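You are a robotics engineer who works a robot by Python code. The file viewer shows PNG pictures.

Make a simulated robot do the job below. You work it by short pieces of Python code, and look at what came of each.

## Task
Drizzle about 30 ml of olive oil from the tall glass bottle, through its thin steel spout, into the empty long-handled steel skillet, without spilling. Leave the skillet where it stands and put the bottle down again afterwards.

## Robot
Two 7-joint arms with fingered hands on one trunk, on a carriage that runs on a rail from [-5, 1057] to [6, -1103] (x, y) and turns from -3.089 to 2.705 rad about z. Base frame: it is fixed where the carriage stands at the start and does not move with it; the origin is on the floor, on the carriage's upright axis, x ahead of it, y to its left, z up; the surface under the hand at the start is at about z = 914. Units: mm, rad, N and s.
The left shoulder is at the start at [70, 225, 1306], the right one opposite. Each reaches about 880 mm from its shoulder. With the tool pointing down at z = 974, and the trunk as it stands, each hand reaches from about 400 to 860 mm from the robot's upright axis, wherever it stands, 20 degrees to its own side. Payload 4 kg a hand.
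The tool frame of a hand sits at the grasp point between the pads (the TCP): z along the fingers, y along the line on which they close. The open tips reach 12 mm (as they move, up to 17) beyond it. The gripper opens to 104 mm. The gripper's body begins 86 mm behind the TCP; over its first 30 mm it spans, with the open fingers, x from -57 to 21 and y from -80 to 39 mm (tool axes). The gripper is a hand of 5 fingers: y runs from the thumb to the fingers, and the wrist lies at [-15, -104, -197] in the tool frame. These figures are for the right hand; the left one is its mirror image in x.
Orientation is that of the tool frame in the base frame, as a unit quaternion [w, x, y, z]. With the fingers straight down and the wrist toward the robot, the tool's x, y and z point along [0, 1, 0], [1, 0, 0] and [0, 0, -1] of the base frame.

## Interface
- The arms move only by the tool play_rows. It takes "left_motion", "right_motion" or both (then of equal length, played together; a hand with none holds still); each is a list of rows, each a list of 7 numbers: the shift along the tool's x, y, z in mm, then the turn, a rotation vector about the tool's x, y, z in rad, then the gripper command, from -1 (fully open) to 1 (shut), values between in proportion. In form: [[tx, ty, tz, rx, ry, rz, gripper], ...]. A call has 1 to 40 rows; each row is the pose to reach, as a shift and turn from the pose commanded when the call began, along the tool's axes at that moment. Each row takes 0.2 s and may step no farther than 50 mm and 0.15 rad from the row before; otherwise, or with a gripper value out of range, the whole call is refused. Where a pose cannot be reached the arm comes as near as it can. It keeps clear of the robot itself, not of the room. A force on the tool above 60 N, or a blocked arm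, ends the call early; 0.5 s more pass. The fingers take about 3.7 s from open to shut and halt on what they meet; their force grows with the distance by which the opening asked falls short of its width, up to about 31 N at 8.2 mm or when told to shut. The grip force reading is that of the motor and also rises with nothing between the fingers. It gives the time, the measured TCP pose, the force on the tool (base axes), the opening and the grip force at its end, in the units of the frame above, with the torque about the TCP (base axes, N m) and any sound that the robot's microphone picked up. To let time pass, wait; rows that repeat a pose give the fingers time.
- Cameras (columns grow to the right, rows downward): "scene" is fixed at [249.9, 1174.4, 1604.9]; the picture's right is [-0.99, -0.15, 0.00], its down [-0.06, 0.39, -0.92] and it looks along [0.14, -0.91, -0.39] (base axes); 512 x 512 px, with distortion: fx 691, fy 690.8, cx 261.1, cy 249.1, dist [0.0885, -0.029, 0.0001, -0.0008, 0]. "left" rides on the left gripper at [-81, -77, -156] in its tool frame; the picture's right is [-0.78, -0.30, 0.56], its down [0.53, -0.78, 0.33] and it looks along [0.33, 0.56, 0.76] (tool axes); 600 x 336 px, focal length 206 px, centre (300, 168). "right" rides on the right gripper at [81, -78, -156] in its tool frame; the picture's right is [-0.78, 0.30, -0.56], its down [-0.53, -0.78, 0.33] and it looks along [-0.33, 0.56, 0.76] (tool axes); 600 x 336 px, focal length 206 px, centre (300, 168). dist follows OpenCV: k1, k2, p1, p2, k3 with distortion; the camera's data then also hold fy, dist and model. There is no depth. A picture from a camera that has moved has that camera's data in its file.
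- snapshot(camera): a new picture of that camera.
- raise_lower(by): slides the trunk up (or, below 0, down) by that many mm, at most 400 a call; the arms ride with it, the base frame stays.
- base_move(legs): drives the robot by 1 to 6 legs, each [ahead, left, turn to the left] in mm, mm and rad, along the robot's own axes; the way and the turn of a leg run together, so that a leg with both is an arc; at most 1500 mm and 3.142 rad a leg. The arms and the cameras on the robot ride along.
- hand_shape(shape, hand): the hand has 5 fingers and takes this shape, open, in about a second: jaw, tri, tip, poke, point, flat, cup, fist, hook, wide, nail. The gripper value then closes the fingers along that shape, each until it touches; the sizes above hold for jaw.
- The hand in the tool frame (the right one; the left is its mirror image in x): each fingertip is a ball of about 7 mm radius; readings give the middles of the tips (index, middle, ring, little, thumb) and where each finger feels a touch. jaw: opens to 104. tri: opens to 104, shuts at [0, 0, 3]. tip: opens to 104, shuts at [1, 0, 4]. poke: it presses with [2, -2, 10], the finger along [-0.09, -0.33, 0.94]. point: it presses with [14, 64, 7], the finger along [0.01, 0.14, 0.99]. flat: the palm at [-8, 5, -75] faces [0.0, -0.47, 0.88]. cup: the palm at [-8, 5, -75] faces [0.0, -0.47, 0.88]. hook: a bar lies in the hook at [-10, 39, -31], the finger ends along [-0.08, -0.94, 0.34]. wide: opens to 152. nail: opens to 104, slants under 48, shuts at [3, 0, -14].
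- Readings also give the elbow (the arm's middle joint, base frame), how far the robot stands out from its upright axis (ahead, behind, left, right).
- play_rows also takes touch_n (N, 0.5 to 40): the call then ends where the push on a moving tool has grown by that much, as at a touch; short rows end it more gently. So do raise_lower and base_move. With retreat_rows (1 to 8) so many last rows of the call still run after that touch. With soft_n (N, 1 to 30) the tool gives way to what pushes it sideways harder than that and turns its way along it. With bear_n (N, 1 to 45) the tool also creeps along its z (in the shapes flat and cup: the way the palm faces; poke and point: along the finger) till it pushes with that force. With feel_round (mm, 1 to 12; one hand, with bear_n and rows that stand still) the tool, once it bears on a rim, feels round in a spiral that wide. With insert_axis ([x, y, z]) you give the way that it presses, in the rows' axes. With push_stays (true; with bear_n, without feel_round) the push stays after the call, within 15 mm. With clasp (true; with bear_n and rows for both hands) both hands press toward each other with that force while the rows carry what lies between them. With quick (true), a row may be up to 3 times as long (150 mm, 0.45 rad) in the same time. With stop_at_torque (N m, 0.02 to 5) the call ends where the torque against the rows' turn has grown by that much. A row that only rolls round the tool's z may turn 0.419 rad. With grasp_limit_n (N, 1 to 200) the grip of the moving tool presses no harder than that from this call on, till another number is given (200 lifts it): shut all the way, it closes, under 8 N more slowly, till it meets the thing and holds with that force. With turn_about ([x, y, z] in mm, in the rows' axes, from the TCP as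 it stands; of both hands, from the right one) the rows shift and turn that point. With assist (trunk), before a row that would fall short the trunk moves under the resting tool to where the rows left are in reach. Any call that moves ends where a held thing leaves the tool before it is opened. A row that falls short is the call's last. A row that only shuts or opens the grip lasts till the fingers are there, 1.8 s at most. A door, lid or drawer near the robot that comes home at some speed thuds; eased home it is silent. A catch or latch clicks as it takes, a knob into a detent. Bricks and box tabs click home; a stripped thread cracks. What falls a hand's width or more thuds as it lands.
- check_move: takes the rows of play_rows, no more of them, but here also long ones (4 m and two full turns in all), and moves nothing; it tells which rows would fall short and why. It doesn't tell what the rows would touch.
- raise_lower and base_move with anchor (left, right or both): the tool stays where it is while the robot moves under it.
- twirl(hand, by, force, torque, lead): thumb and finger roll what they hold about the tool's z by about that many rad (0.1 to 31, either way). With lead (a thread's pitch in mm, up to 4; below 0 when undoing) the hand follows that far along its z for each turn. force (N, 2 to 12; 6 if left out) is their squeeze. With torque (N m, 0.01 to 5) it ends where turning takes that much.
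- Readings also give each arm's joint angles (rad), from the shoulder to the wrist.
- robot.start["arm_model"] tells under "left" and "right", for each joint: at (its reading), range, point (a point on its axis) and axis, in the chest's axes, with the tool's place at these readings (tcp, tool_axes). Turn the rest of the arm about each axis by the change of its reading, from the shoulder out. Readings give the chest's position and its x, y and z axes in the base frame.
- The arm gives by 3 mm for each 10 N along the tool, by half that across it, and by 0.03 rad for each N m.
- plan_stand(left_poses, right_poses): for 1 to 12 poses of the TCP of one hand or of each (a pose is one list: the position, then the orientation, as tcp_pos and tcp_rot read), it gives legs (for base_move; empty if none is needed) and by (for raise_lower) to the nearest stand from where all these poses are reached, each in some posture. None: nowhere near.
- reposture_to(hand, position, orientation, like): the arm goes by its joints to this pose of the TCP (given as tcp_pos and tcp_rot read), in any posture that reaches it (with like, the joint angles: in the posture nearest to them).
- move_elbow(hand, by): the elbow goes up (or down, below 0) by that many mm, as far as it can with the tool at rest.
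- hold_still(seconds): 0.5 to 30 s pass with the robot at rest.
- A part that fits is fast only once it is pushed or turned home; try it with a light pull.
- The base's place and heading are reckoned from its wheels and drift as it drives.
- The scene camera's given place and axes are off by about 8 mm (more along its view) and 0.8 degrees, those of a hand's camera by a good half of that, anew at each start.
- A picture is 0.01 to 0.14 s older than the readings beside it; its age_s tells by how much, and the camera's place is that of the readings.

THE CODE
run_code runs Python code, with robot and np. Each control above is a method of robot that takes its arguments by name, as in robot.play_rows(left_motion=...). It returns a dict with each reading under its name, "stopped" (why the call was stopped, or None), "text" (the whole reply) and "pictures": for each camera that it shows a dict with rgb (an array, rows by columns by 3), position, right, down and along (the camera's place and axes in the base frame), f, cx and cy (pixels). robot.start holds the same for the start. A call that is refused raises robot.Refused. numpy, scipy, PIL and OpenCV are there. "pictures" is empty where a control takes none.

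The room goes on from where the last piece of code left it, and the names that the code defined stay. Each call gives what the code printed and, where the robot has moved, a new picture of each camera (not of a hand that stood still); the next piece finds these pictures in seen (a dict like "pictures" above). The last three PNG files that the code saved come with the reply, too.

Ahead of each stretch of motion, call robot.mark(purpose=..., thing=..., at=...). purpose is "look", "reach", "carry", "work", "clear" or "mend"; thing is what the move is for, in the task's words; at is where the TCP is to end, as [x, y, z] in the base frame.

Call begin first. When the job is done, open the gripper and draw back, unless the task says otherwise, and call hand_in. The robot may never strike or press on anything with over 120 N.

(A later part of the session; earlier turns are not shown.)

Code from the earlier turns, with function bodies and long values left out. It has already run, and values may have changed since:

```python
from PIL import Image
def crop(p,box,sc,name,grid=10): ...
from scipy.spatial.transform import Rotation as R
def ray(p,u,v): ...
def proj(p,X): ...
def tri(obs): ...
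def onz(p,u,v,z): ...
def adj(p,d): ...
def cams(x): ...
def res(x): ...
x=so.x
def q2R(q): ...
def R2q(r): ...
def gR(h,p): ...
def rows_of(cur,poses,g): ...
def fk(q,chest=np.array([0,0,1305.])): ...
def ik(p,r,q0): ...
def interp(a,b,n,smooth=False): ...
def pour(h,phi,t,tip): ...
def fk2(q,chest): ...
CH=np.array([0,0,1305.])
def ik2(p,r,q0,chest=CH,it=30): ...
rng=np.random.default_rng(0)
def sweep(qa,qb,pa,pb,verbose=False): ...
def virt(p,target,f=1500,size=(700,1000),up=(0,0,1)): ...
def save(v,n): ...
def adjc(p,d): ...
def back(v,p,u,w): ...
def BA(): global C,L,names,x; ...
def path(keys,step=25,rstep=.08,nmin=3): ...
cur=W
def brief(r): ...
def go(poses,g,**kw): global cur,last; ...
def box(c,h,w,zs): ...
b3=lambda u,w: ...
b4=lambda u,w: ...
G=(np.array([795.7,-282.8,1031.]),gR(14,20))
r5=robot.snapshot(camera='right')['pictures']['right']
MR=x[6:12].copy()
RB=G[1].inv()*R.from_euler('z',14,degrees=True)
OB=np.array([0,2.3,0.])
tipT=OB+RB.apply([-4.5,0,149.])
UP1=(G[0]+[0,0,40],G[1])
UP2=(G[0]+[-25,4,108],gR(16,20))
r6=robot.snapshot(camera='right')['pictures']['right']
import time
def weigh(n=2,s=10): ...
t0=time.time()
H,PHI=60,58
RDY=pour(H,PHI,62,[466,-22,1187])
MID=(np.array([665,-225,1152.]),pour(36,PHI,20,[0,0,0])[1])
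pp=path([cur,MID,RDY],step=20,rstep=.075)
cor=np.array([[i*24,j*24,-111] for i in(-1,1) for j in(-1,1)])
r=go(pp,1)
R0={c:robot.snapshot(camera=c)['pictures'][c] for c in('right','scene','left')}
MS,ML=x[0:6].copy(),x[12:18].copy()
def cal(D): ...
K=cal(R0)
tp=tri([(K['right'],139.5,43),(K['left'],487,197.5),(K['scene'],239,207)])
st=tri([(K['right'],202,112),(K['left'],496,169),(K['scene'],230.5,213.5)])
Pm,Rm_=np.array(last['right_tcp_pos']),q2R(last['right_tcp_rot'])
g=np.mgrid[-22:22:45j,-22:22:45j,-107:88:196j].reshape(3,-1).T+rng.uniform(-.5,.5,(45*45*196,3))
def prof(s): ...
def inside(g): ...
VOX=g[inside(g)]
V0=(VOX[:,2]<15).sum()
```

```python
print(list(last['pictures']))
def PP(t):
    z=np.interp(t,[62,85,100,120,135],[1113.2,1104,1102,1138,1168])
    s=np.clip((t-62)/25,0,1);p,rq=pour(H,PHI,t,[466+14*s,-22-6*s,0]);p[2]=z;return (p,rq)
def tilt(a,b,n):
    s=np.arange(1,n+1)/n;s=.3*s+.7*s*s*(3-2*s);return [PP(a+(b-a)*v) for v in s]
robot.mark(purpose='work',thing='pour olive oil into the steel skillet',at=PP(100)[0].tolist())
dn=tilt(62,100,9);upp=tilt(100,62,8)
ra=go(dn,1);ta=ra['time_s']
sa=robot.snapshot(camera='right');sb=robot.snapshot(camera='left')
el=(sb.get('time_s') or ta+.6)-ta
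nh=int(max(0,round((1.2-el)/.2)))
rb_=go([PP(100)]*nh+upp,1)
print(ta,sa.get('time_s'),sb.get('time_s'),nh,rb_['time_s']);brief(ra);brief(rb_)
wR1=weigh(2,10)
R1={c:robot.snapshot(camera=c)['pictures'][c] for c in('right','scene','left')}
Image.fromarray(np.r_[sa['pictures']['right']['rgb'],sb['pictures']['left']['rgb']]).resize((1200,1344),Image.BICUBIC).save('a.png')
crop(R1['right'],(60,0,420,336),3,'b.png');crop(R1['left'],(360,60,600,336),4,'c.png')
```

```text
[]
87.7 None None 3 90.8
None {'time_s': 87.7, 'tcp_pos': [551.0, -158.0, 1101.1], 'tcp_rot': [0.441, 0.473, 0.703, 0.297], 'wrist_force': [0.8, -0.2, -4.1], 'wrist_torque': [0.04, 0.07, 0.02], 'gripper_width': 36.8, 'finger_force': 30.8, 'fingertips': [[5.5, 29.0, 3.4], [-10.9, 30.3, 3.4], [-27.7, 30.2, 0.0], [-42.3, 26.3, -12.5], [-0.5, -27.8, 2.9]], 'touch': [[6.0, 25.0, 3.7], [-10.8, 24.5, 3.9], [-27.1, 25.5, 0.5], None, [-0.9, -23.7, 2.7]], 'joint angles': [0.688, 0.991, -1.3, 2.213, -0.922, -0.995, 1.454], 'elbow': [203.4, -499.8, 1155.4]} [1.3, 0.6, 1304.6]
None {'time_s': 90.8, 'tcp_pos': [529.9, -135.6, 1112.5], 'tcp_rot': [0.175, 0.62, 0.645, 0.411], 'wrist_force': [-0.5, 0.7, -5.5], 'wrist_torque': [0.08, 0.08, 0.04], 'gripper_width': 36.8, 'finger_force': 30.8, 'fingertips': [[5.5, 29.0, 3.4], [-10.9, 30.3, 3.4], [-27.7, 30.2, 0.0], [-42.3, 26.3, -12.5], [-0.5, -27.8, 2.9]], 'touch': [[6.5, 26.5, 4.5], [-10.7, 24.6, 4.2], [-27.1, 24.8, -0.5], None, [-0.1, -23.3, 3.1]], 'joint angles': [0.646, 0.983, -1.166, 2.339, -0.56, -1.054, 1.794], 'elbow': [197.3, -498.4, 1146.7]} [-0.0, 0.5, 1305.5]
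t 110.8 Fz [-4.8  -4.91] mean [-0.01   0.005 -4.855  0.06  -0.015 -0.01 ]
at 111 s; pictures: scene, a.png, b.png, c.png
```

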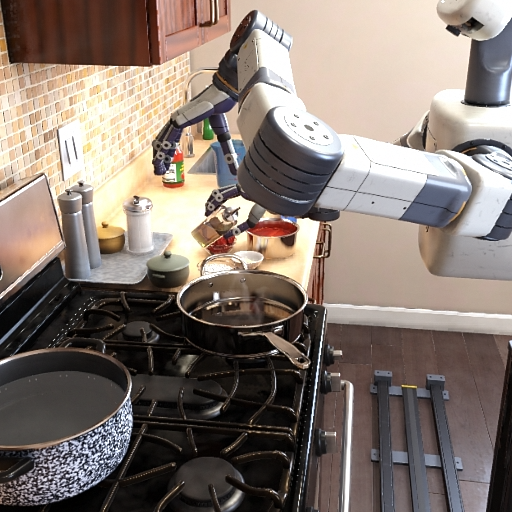

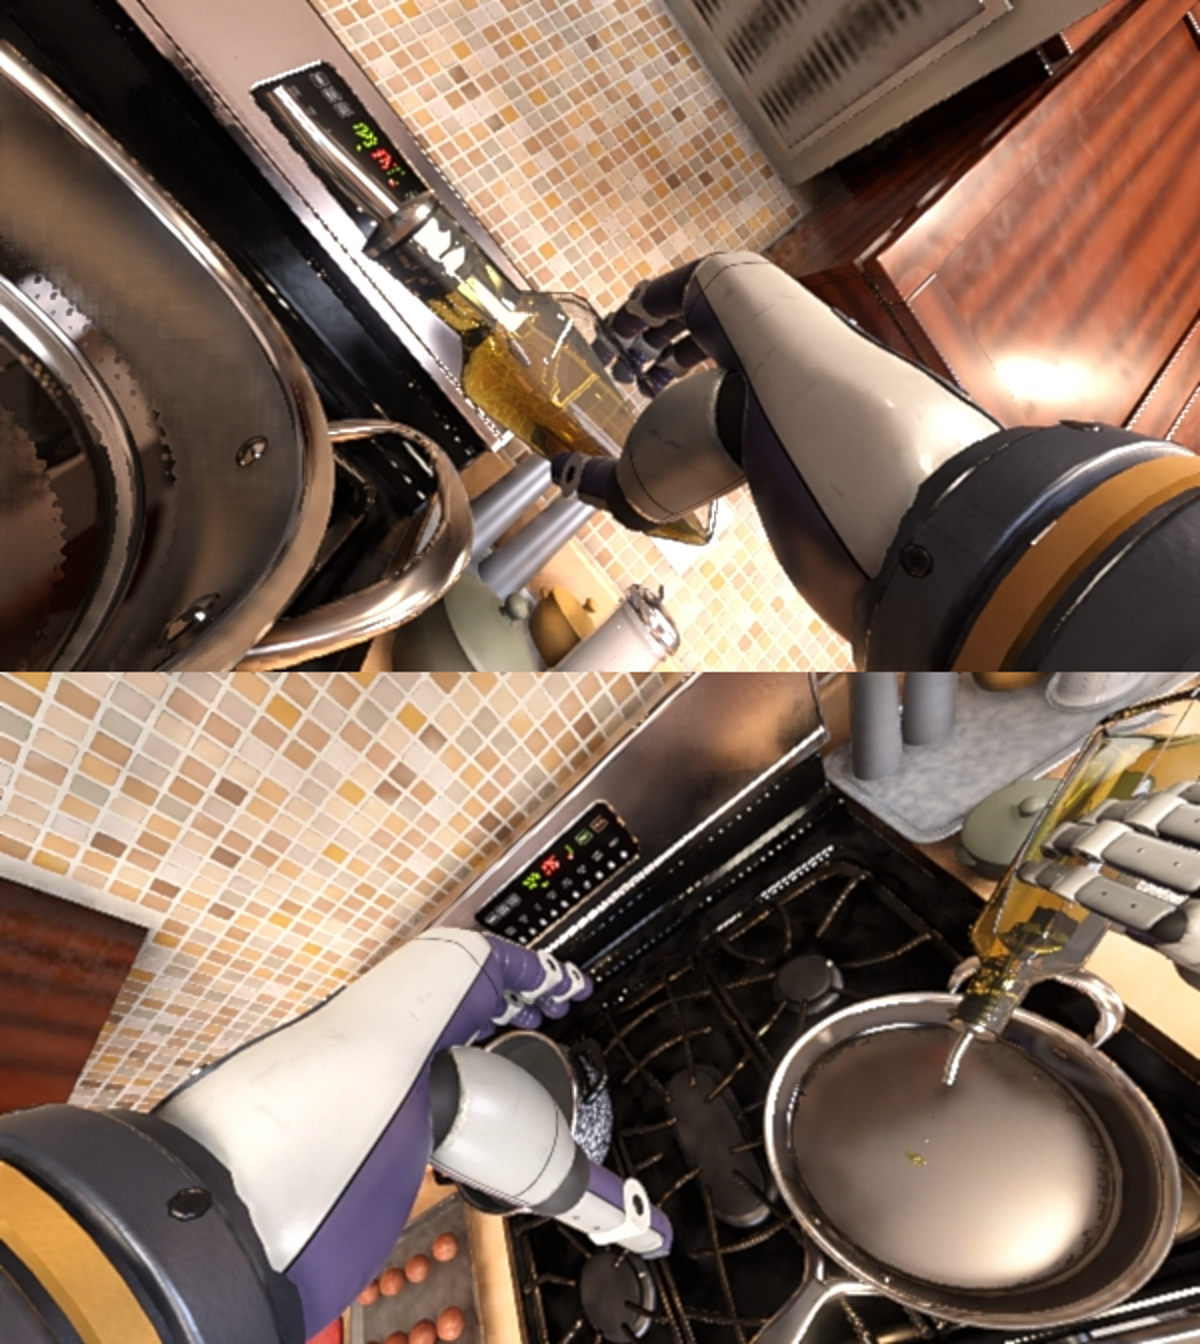

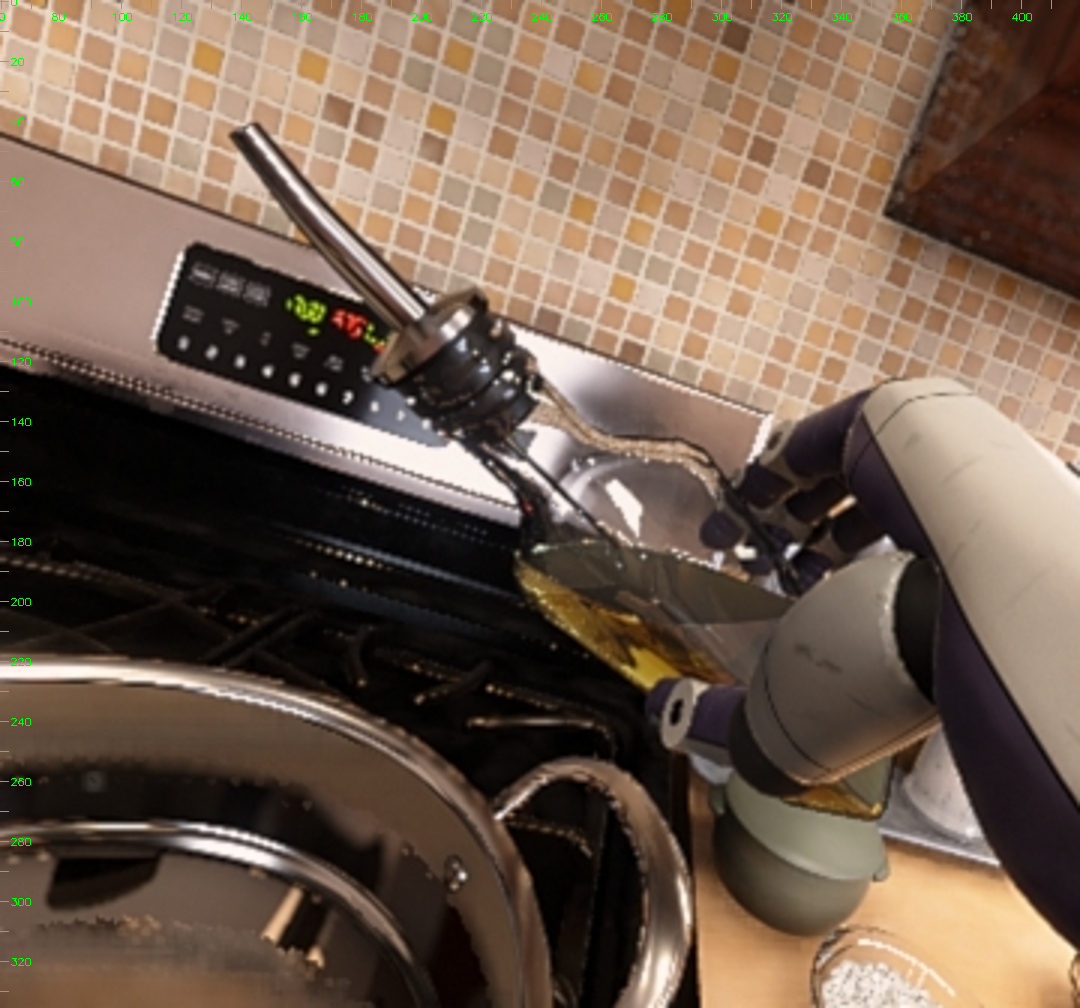

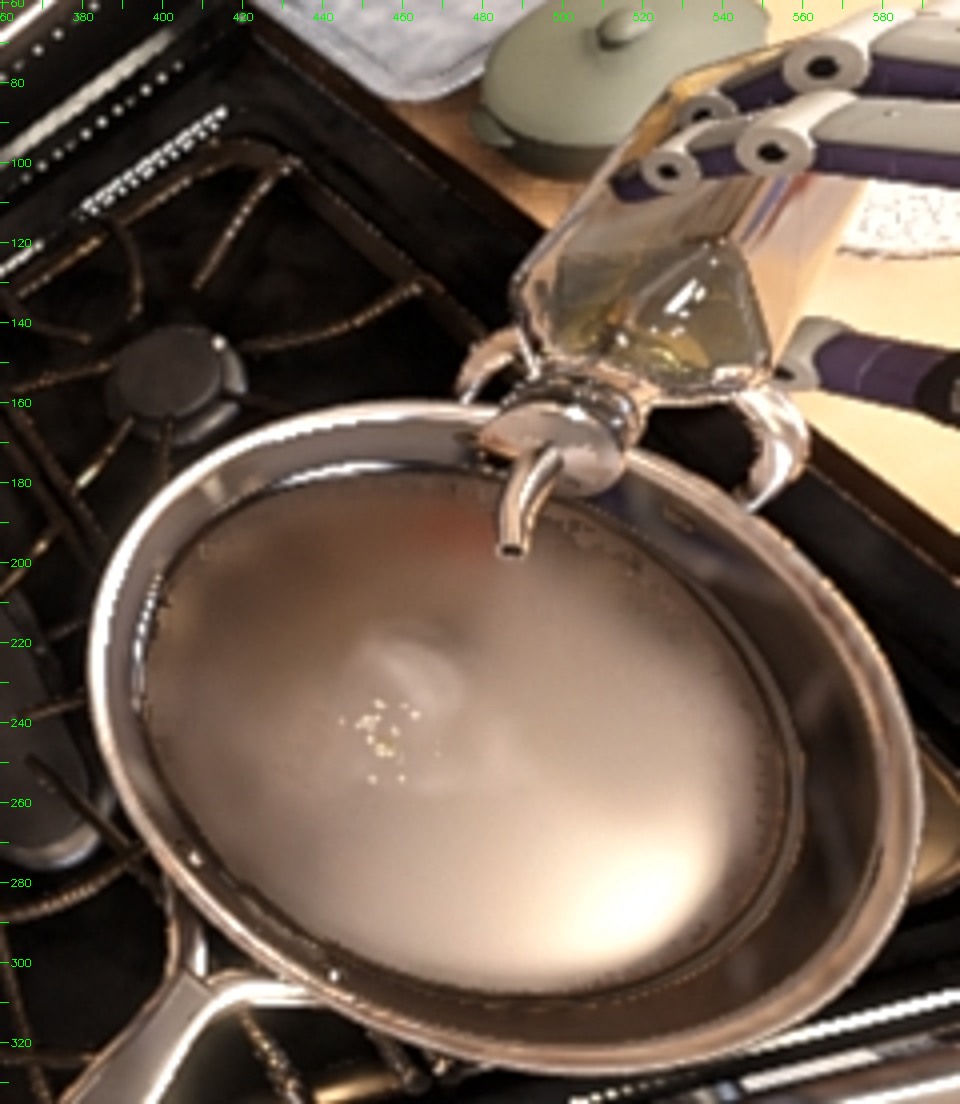

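```python
print(sa['text'],sa.keys())
K1=cal(R1)
tgt=Pm+Rm_.apply(OB+RB.apply([0,0,40]))
va=virt(K['right'],tgt,1200,size=(900,500));vb=virt(K1['right'],tgt+np.array(rb_['right_tcp_pos'])-Pm,1200,size=(900,500))
Image.fromarray(np.r_[va['rgb'],vb['rgb']]).save('a.png')
ims=[D['rgb'][190:280,420:510] for D in(R0['left'],sb['pictures']['left'],R1['left'])]
Image.fromarray(np.concatenate(ims,1)).resize((1350,450),Image.BICUBIC).save('b.png')
crop(sa['pictures']['right'],(0,0,240,200),5,'c.png')
print(onz(K1['left'],456,243,957))
for t in(110,120,130):
    p,rq=PP(t);print(t,p.round(),(p+rq.apply(tipT)).round(),(p+rq.apply([81,-78,-156])).round(),proj(K['scene'],p+rq.apply(RB.apply([[0,0,-111],[0,0,-55]]))).round(),proj(K['left'],p+rq.apply(RB.apply([[0,0,-111],[0,0,-55]]))).round())
```

```text
taken dict_keys(['stopped', 'text', 'taken', 'pictures'])
[447.8  11.2 957. ]
110 [ 549. -152. 1120.] [ 480.  -28. 1073.] [ 367. -112. 1073.] [[197. 186.]
 [204. 202.]] [[600.   4.]
 [564.  58.]]
120 [ 544. -143. 1138.] [ 480.  -28. 1067.] [ 366. -112. 1071.] [[199. 173.]
 [205. 192.]] [[609. -13.]
 [567.  51.]]
130 [ 537. -130. 1158.] [ 480.  -28. 1066.] [ 366. -111. 1072.] [[202. 160.]
 [207. 182.]] [[616. -30.]
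 [567.  47.]]
at 111 s; pictures: a.png, b.png, c.png
```

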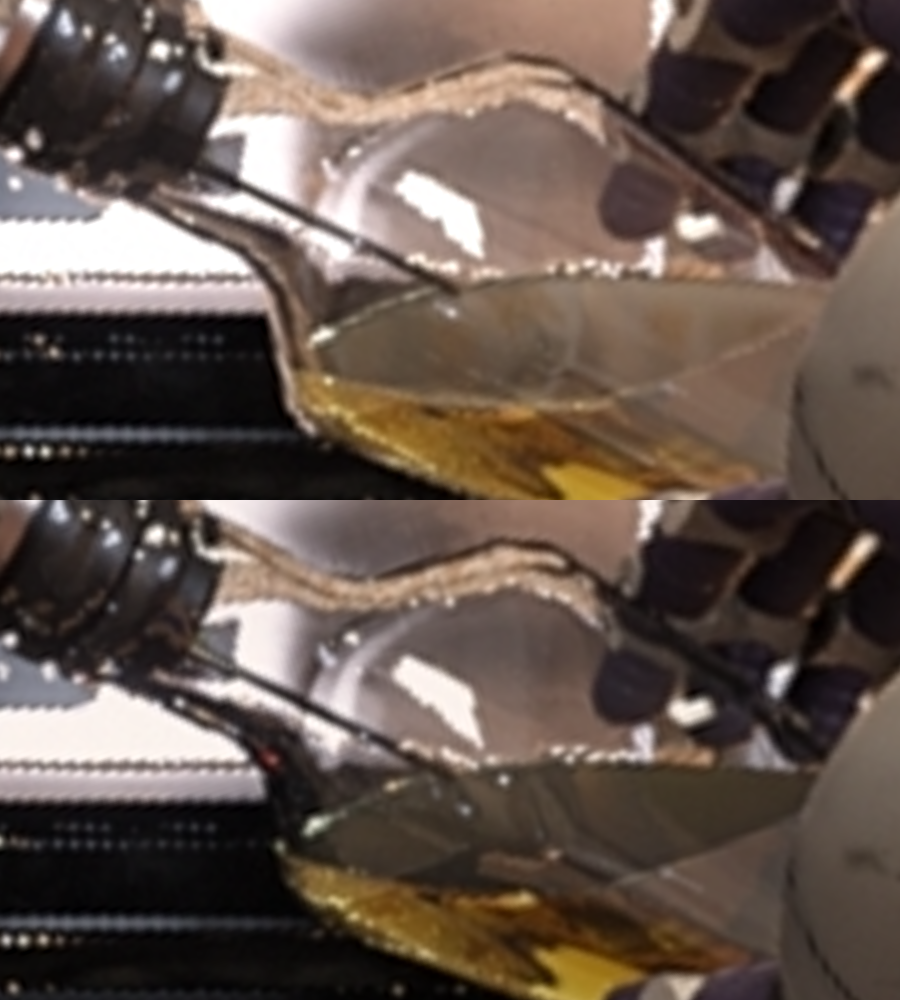

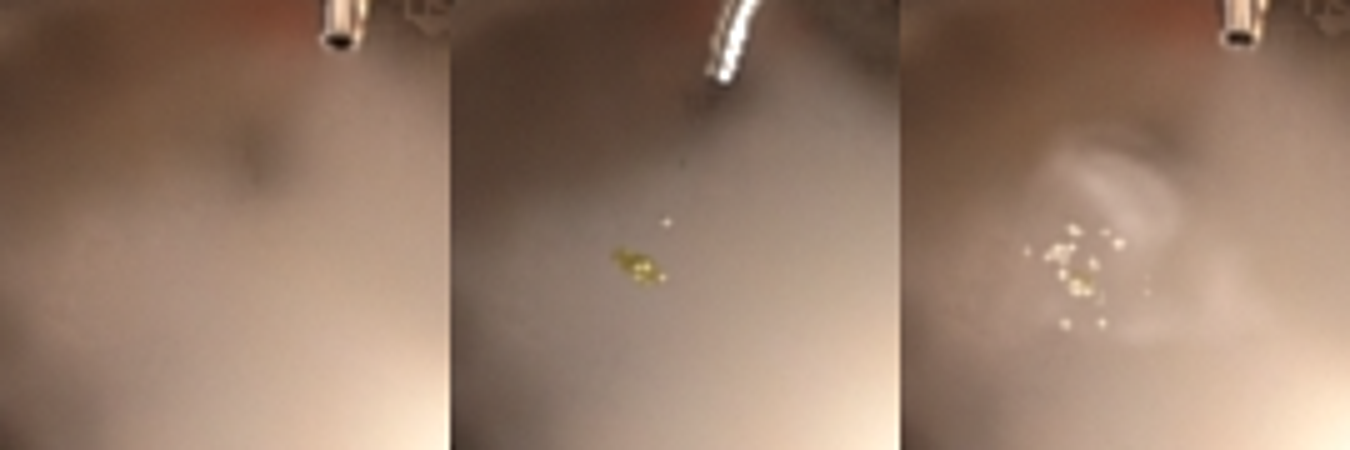

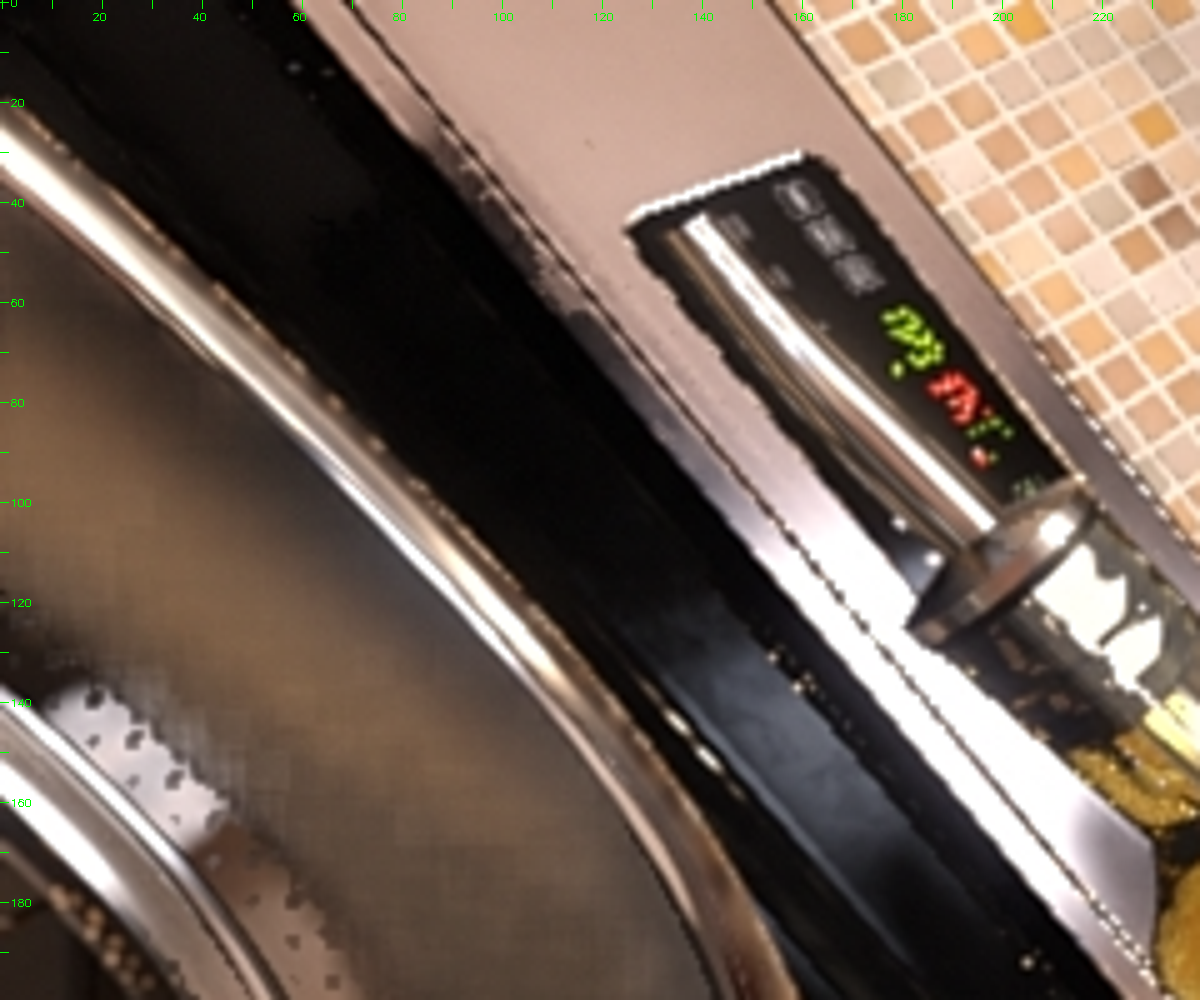

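```python
def snaps(cs=('scene','left','right')): return {c:robot.snapshot(camera=c)['pictures'][c] for c in cs}
robot.mark(purpose='work',thing='pour olive oil into the steel skillet',at=PP(120)[0].tolist())
ra=go(tilt(62,120,12),1);TA0=ra['time_s']
A0=snaps()
brief(ra)
crop(A0['scene'],(170,145,270,275),8,'a.png');crop(A0['left'],(380,0,600,300),4,'b.png');crop(A0['right'],(0,0,400,336),3,'c.png')
```

```text
None {'time_s': 113.6, 'tcp_pos': [543.4, -142.5, 1137.3], 'tcp_rot': [0.565, 0.371, 0.703, 0.223], 'wrist_force': [-0.2, -0.7, -4.7], 'wrist_torque': [0.02, 0.05, 0.01], 'gripper_width': 37.1, 'finger_force': 31.4, 'fingertips': [[5.6, 28.2, 4.7], [-12.0, 30.4, 3.9], [-26.9, 30.1, -0.3], [-42.3, 26.3, -12.5], [-0.7, -27.3, 2.6]], 'touch': [[5.2, 24.3, 4.2], [-12.7, 25.0, 3.2], [-27.1, 24.9, 1.1], None, [-0.7, -23.7, 2.7]], 'joint angles': [0.764, 0.981, -1.356, 2.267, -0.963, -1.004, 1.119], 'elbow': [214.8, -499.4, 1161.7]} [1.1, -0.9, 1305.2]
at 114 s; pictures: scene, right, a.png, b.png, c.png
```

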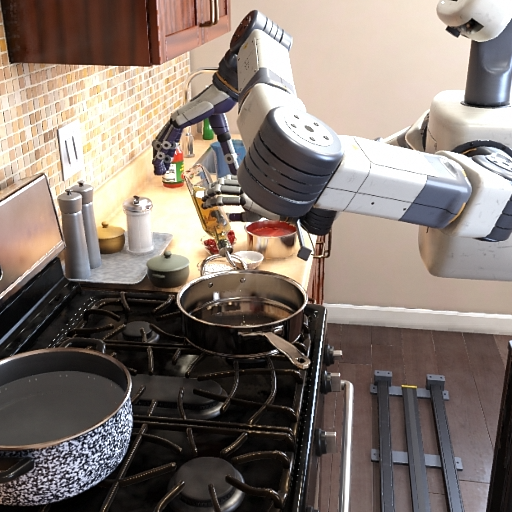

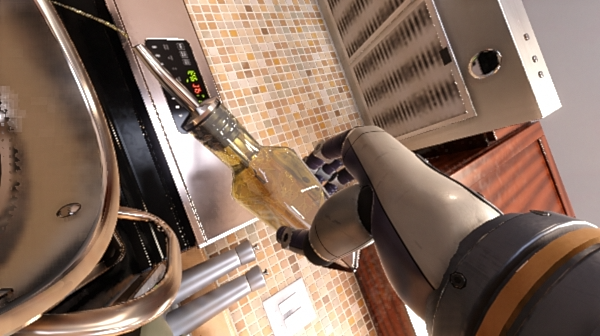

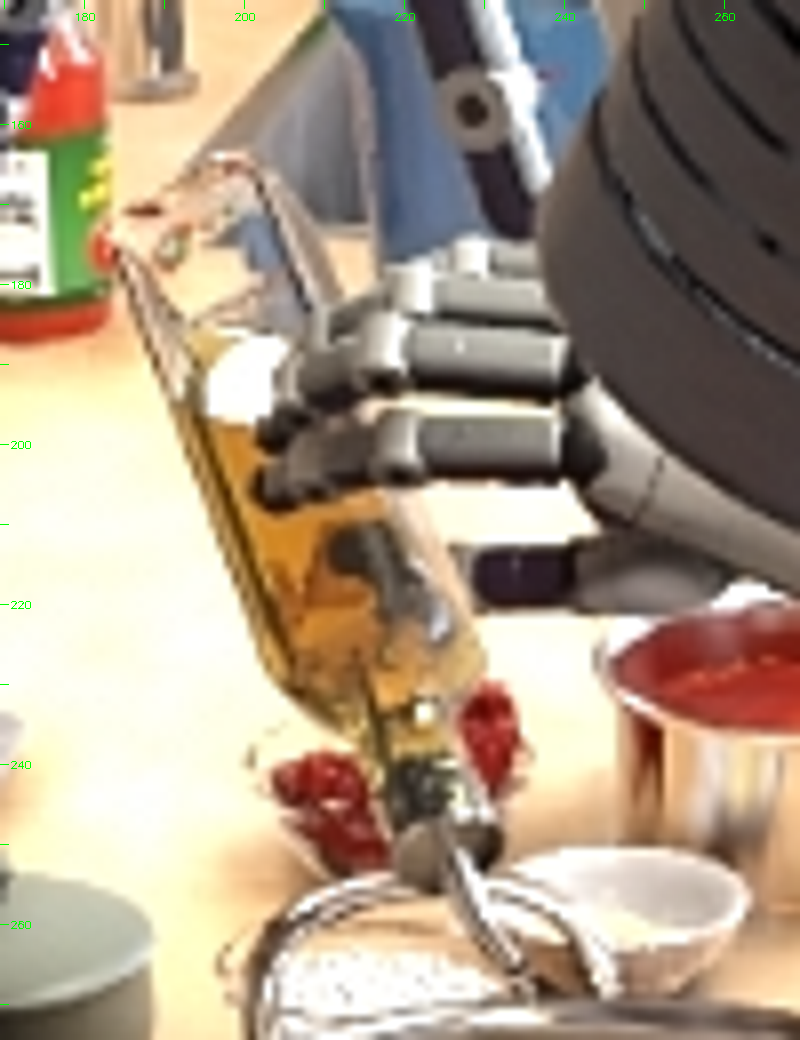

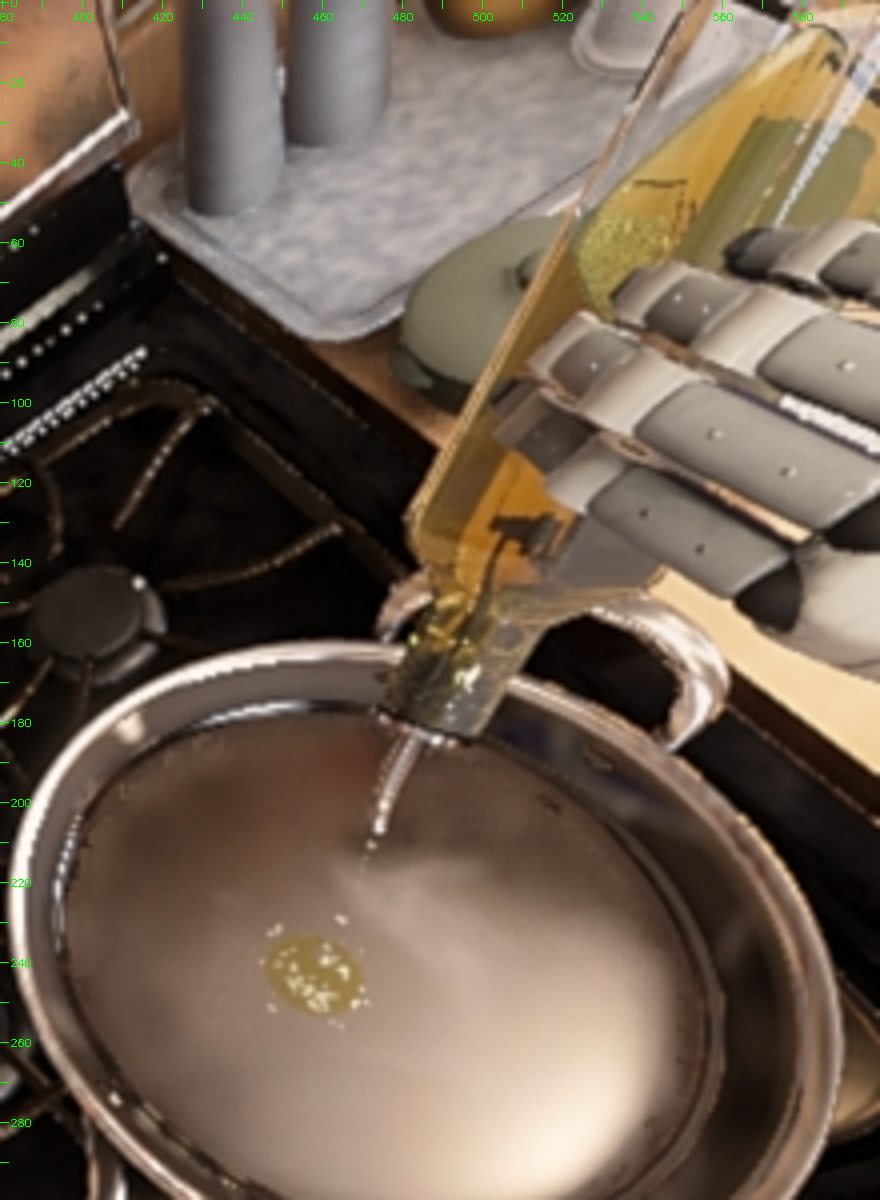

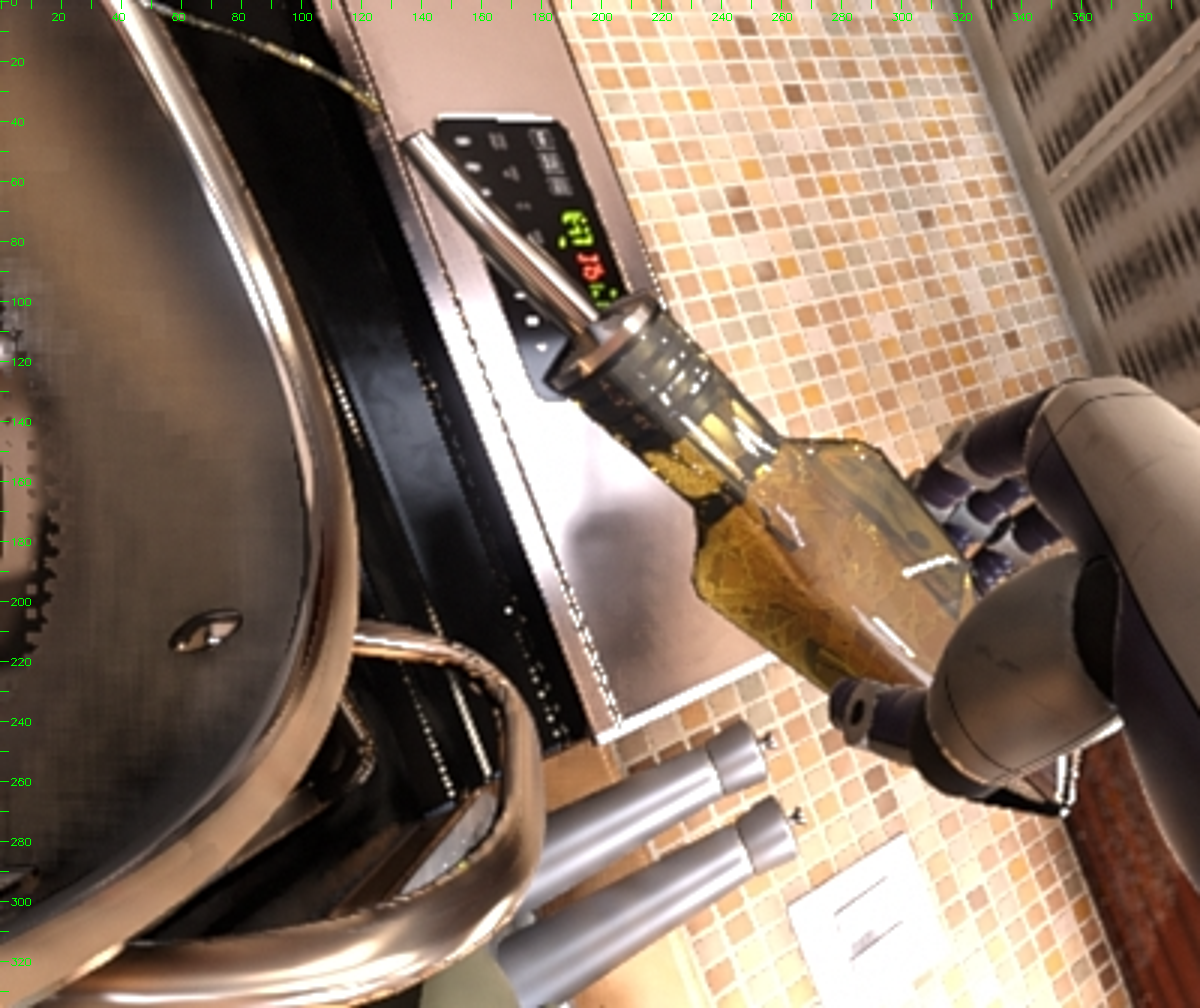

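```python
h=robot.hold_still(seconds=1);A1=snaps(('left','scene'));print(h['time_s'],h['right_mean force'],h['right_tcp_pos'])
def side(Ds,n):
    ims=[]
    for D in Ds:
        crop(D['left'],(510,0,600,90),7,'t.png');ims.append(np.array(Image.open('t.png')))
    Image.fromarray(np.concatenate(ims,1)).save(n)
side([A0,A1],'a.png');crop(A1['left'],(380,0,600,300),4,'b.png');crop(A1['scene'],(170,145,270,275),8,'c.png')
```

```text
119.6 [-0.11, 0.1, -4.71] [543.5, -142.5, 1137.3]
at 120 s; pictures: scene, a.png, b.png, c.png
```

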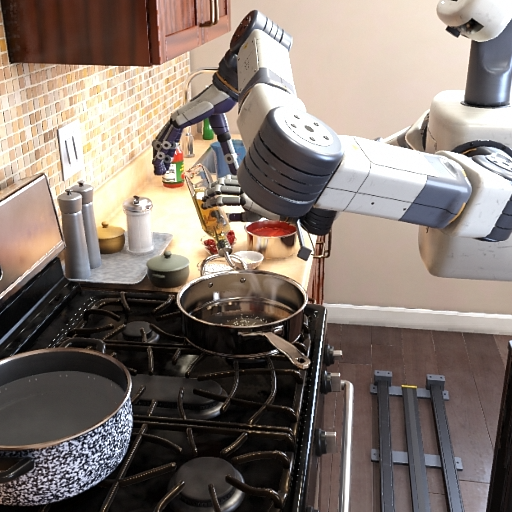

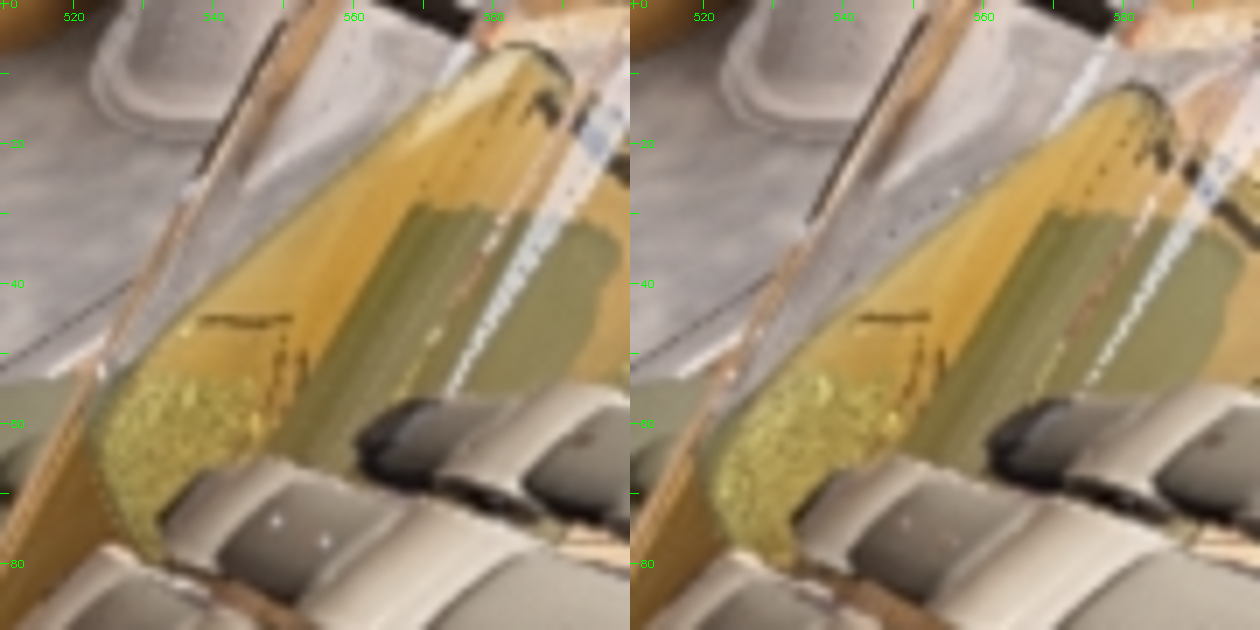

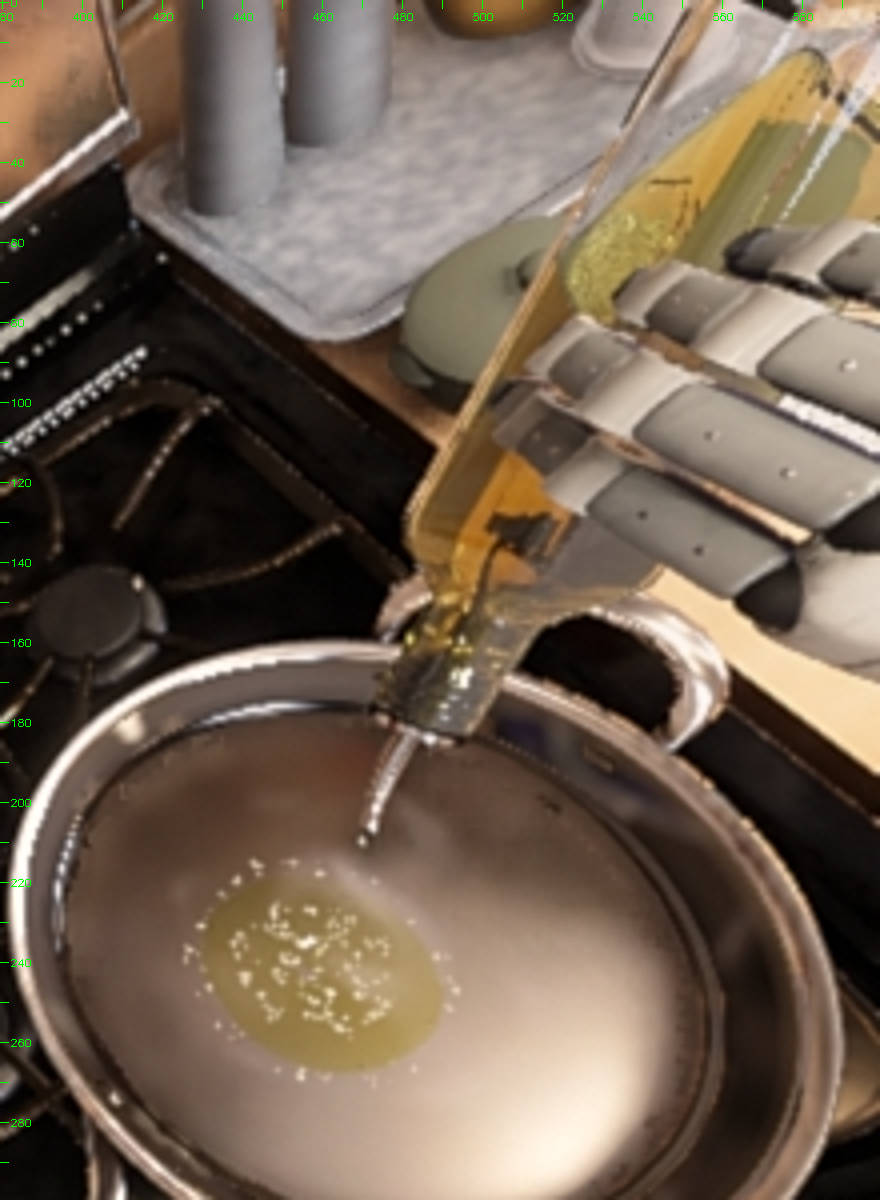

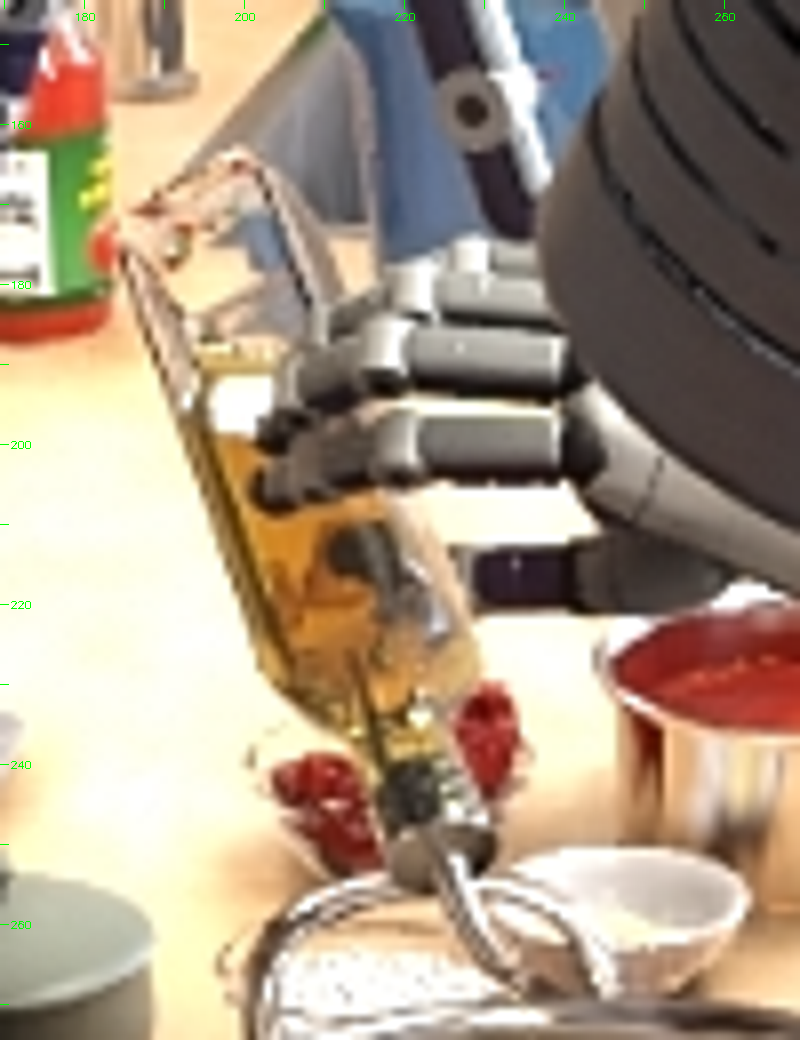

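```python
h=robot.hold_still(seconds=.5);A2=snaps(('left',));print(h['time_s'],h['right_mean force'])
side([A1,A2],'a.png');crop(A2['left'],(380,0,600,300),4,'b.png')
Pp,Rp=np.array(h['right_tcp_pos']),q2R(h['right_tcp_rot']);kl=adjc(A2['left'],ML)
for c in((19.5,19.5),(19.5,-19.5)):
    print(c,[(s,tuple(proj(kl,Pp+Rp.apply(OB+RB.apply([*c,s])))[0].round(1).tolist())) for s in range(-110,-20,10)])
print(onz(kl,429.5,237,957),onz(kl,490,248,957),onz(kl,452,218,957),onz(kl,466,268,957))
```

```text
124.9 [-0.34, -0.31, -4.5]
(19.5, 19.5) [(-110, (591.5, -0.2)), (-100, (584.5, 10.9)), (-90, (577.8, 21.6)), (-80, (571.3, 32.0)), (-70, (565.0, 42.0)), (-60, (558.9, 51.6)), (-50, (553.0, 61.0)), (-40, (547.4, 70.0)), (-30, (541.9, 78.8))]
(19.5, -19.5) [(-110, (565.8, -10.8)), (-100, (559.1, 0.9)), (-90, (552.6, 12.1)), (-80, (546.3, 23.0)), (-70, (540.2, 33.5)), (-60, (534.4, 43.6)), (-50, (528.7, 53.4)), (-40, (523.2, 62.9)), (-30, (518.0, 72.0))]
[473.8  43.9 957. ] [422.4 -28.1 957. ] [488.3  -9.7 957. ] [407.4  22.2 957. ]
at 125 s; pictures: scene, t.png, a.png, b.png
```

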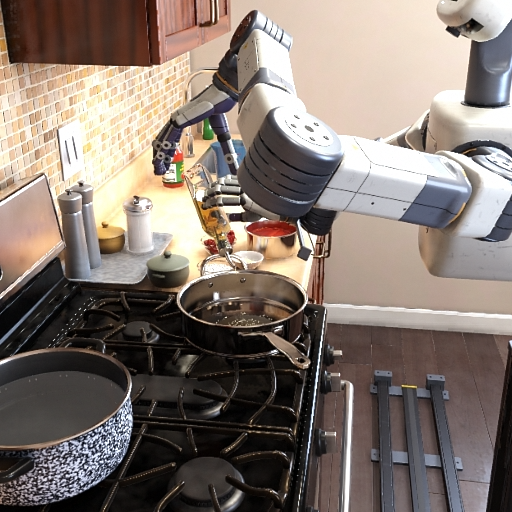

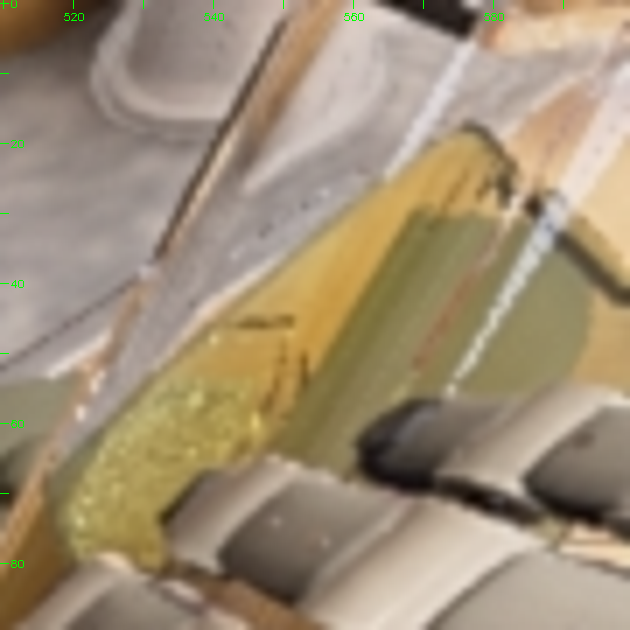

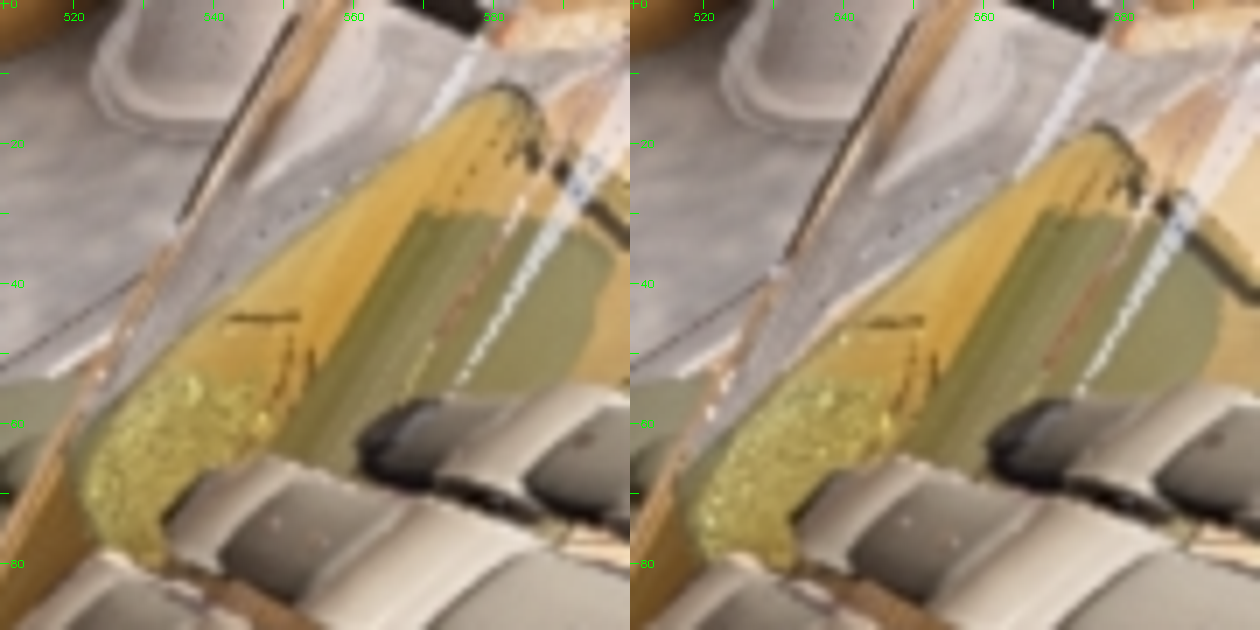

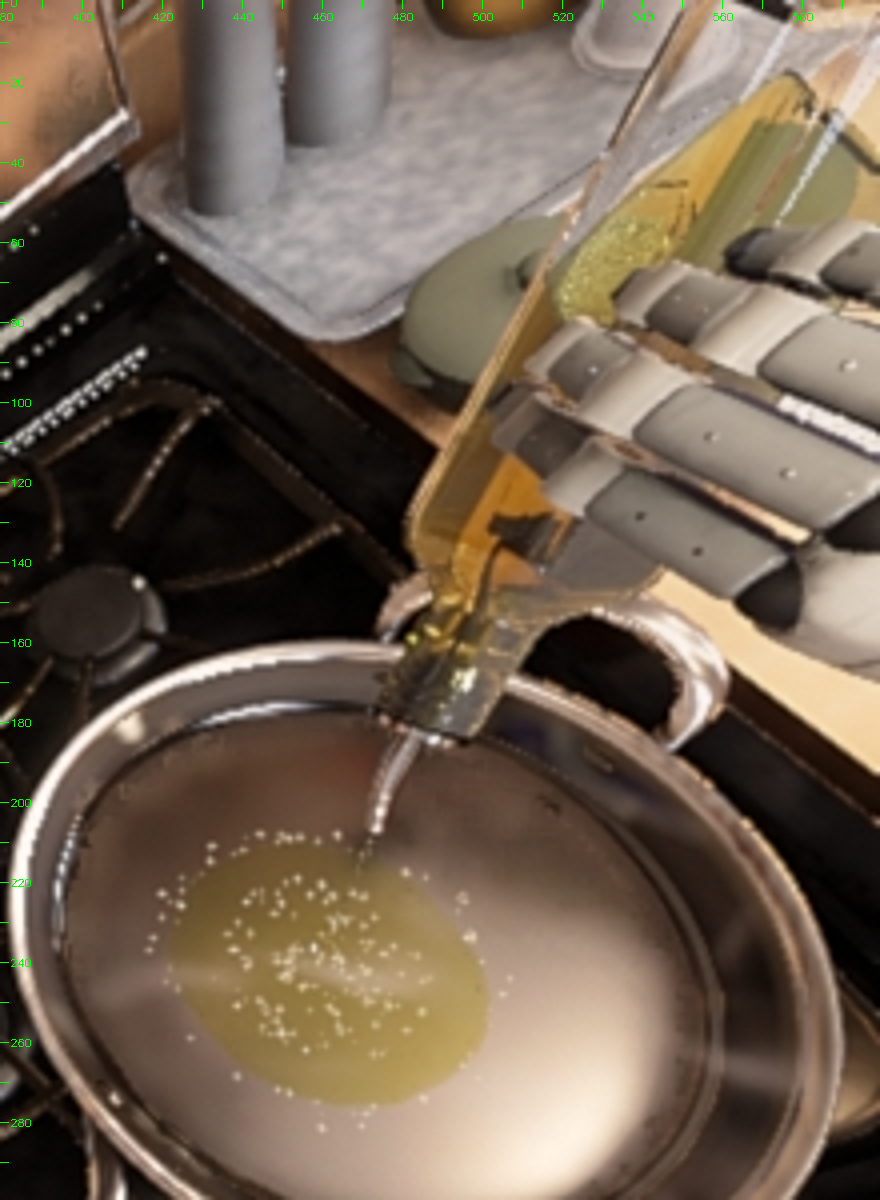

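```python
upp=tilt(120,62,12)
h=robot.hold_still(seconds=.5)
nh=int(max(0,round((130.4-.15-h['time_s'])/.2)))
rb_=go([PP(120)]*nh+upp,1);print(h['time_s'],nh);brief(rb_)
A3=snaps(('left',))
wR2=weigh(3,10)
R2=snaps()
K2=cal(R2)
def lv(Kc,r): return virt(Kc['right'],np.array(r['right_tcp_pos'])+q2R(r['right_tcp_rot']).apply(OB+RB.apply([0,0,40])),1200,size=(900,600))
va=virt(K['right'],tgt,1200,size=(900,600));vb=lv(K2,rb_)
Image.fromarray(np.r_[va['rgb'],vb['rgb']]).save('a.png')
crop(A3['left'],(360,60,600,336),4,'b.png');crop(R2['left'],(360,60,600,336),4,'c.png')
```

```text
130.0 1
None {'time_s': 133.2, 'tcp_pos': [529.8, -137.0, 1113.6], 'tcp_rot': [0.176, 0.618, 0.646, 0.411], 'wrist_force': [-0.2, -0.4, -5.8], 'wrist_torque': [0.1, 0.08, 0.03], 'gripper_width': 37.1, 'finger_force': 31.6, 'fingertips': [[6.6, 29.1, 3.9], [-10.5, 30.3, 4.6], [-26.6, 31.6, 1.1], [-42.3, 26.3, -12.5], [-2.8, -27.7, 2.2]], 'touch': [[6.4, 24.5, 4.0], [-11.7, 26.5, 4.3], [-27.3, 26.2, 0.9], None, [-0.9, -22.7, 2.9]], 'joint angles': [0.661, 0.99, -1.182, 2.342, -0.56, -1.058, 1.805], 'elbow': [197.5, -497.7, 1154.2]} [1.1, -0.9, 1305.7]
t 163.2 Fz [-4.61 -4.58 -4.59] mean [ 0.047 -0.03  -4.593 -0.01   0.    -0.043]
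at 163 s; pictures: scene, right, a.png, b.png, c.png
```

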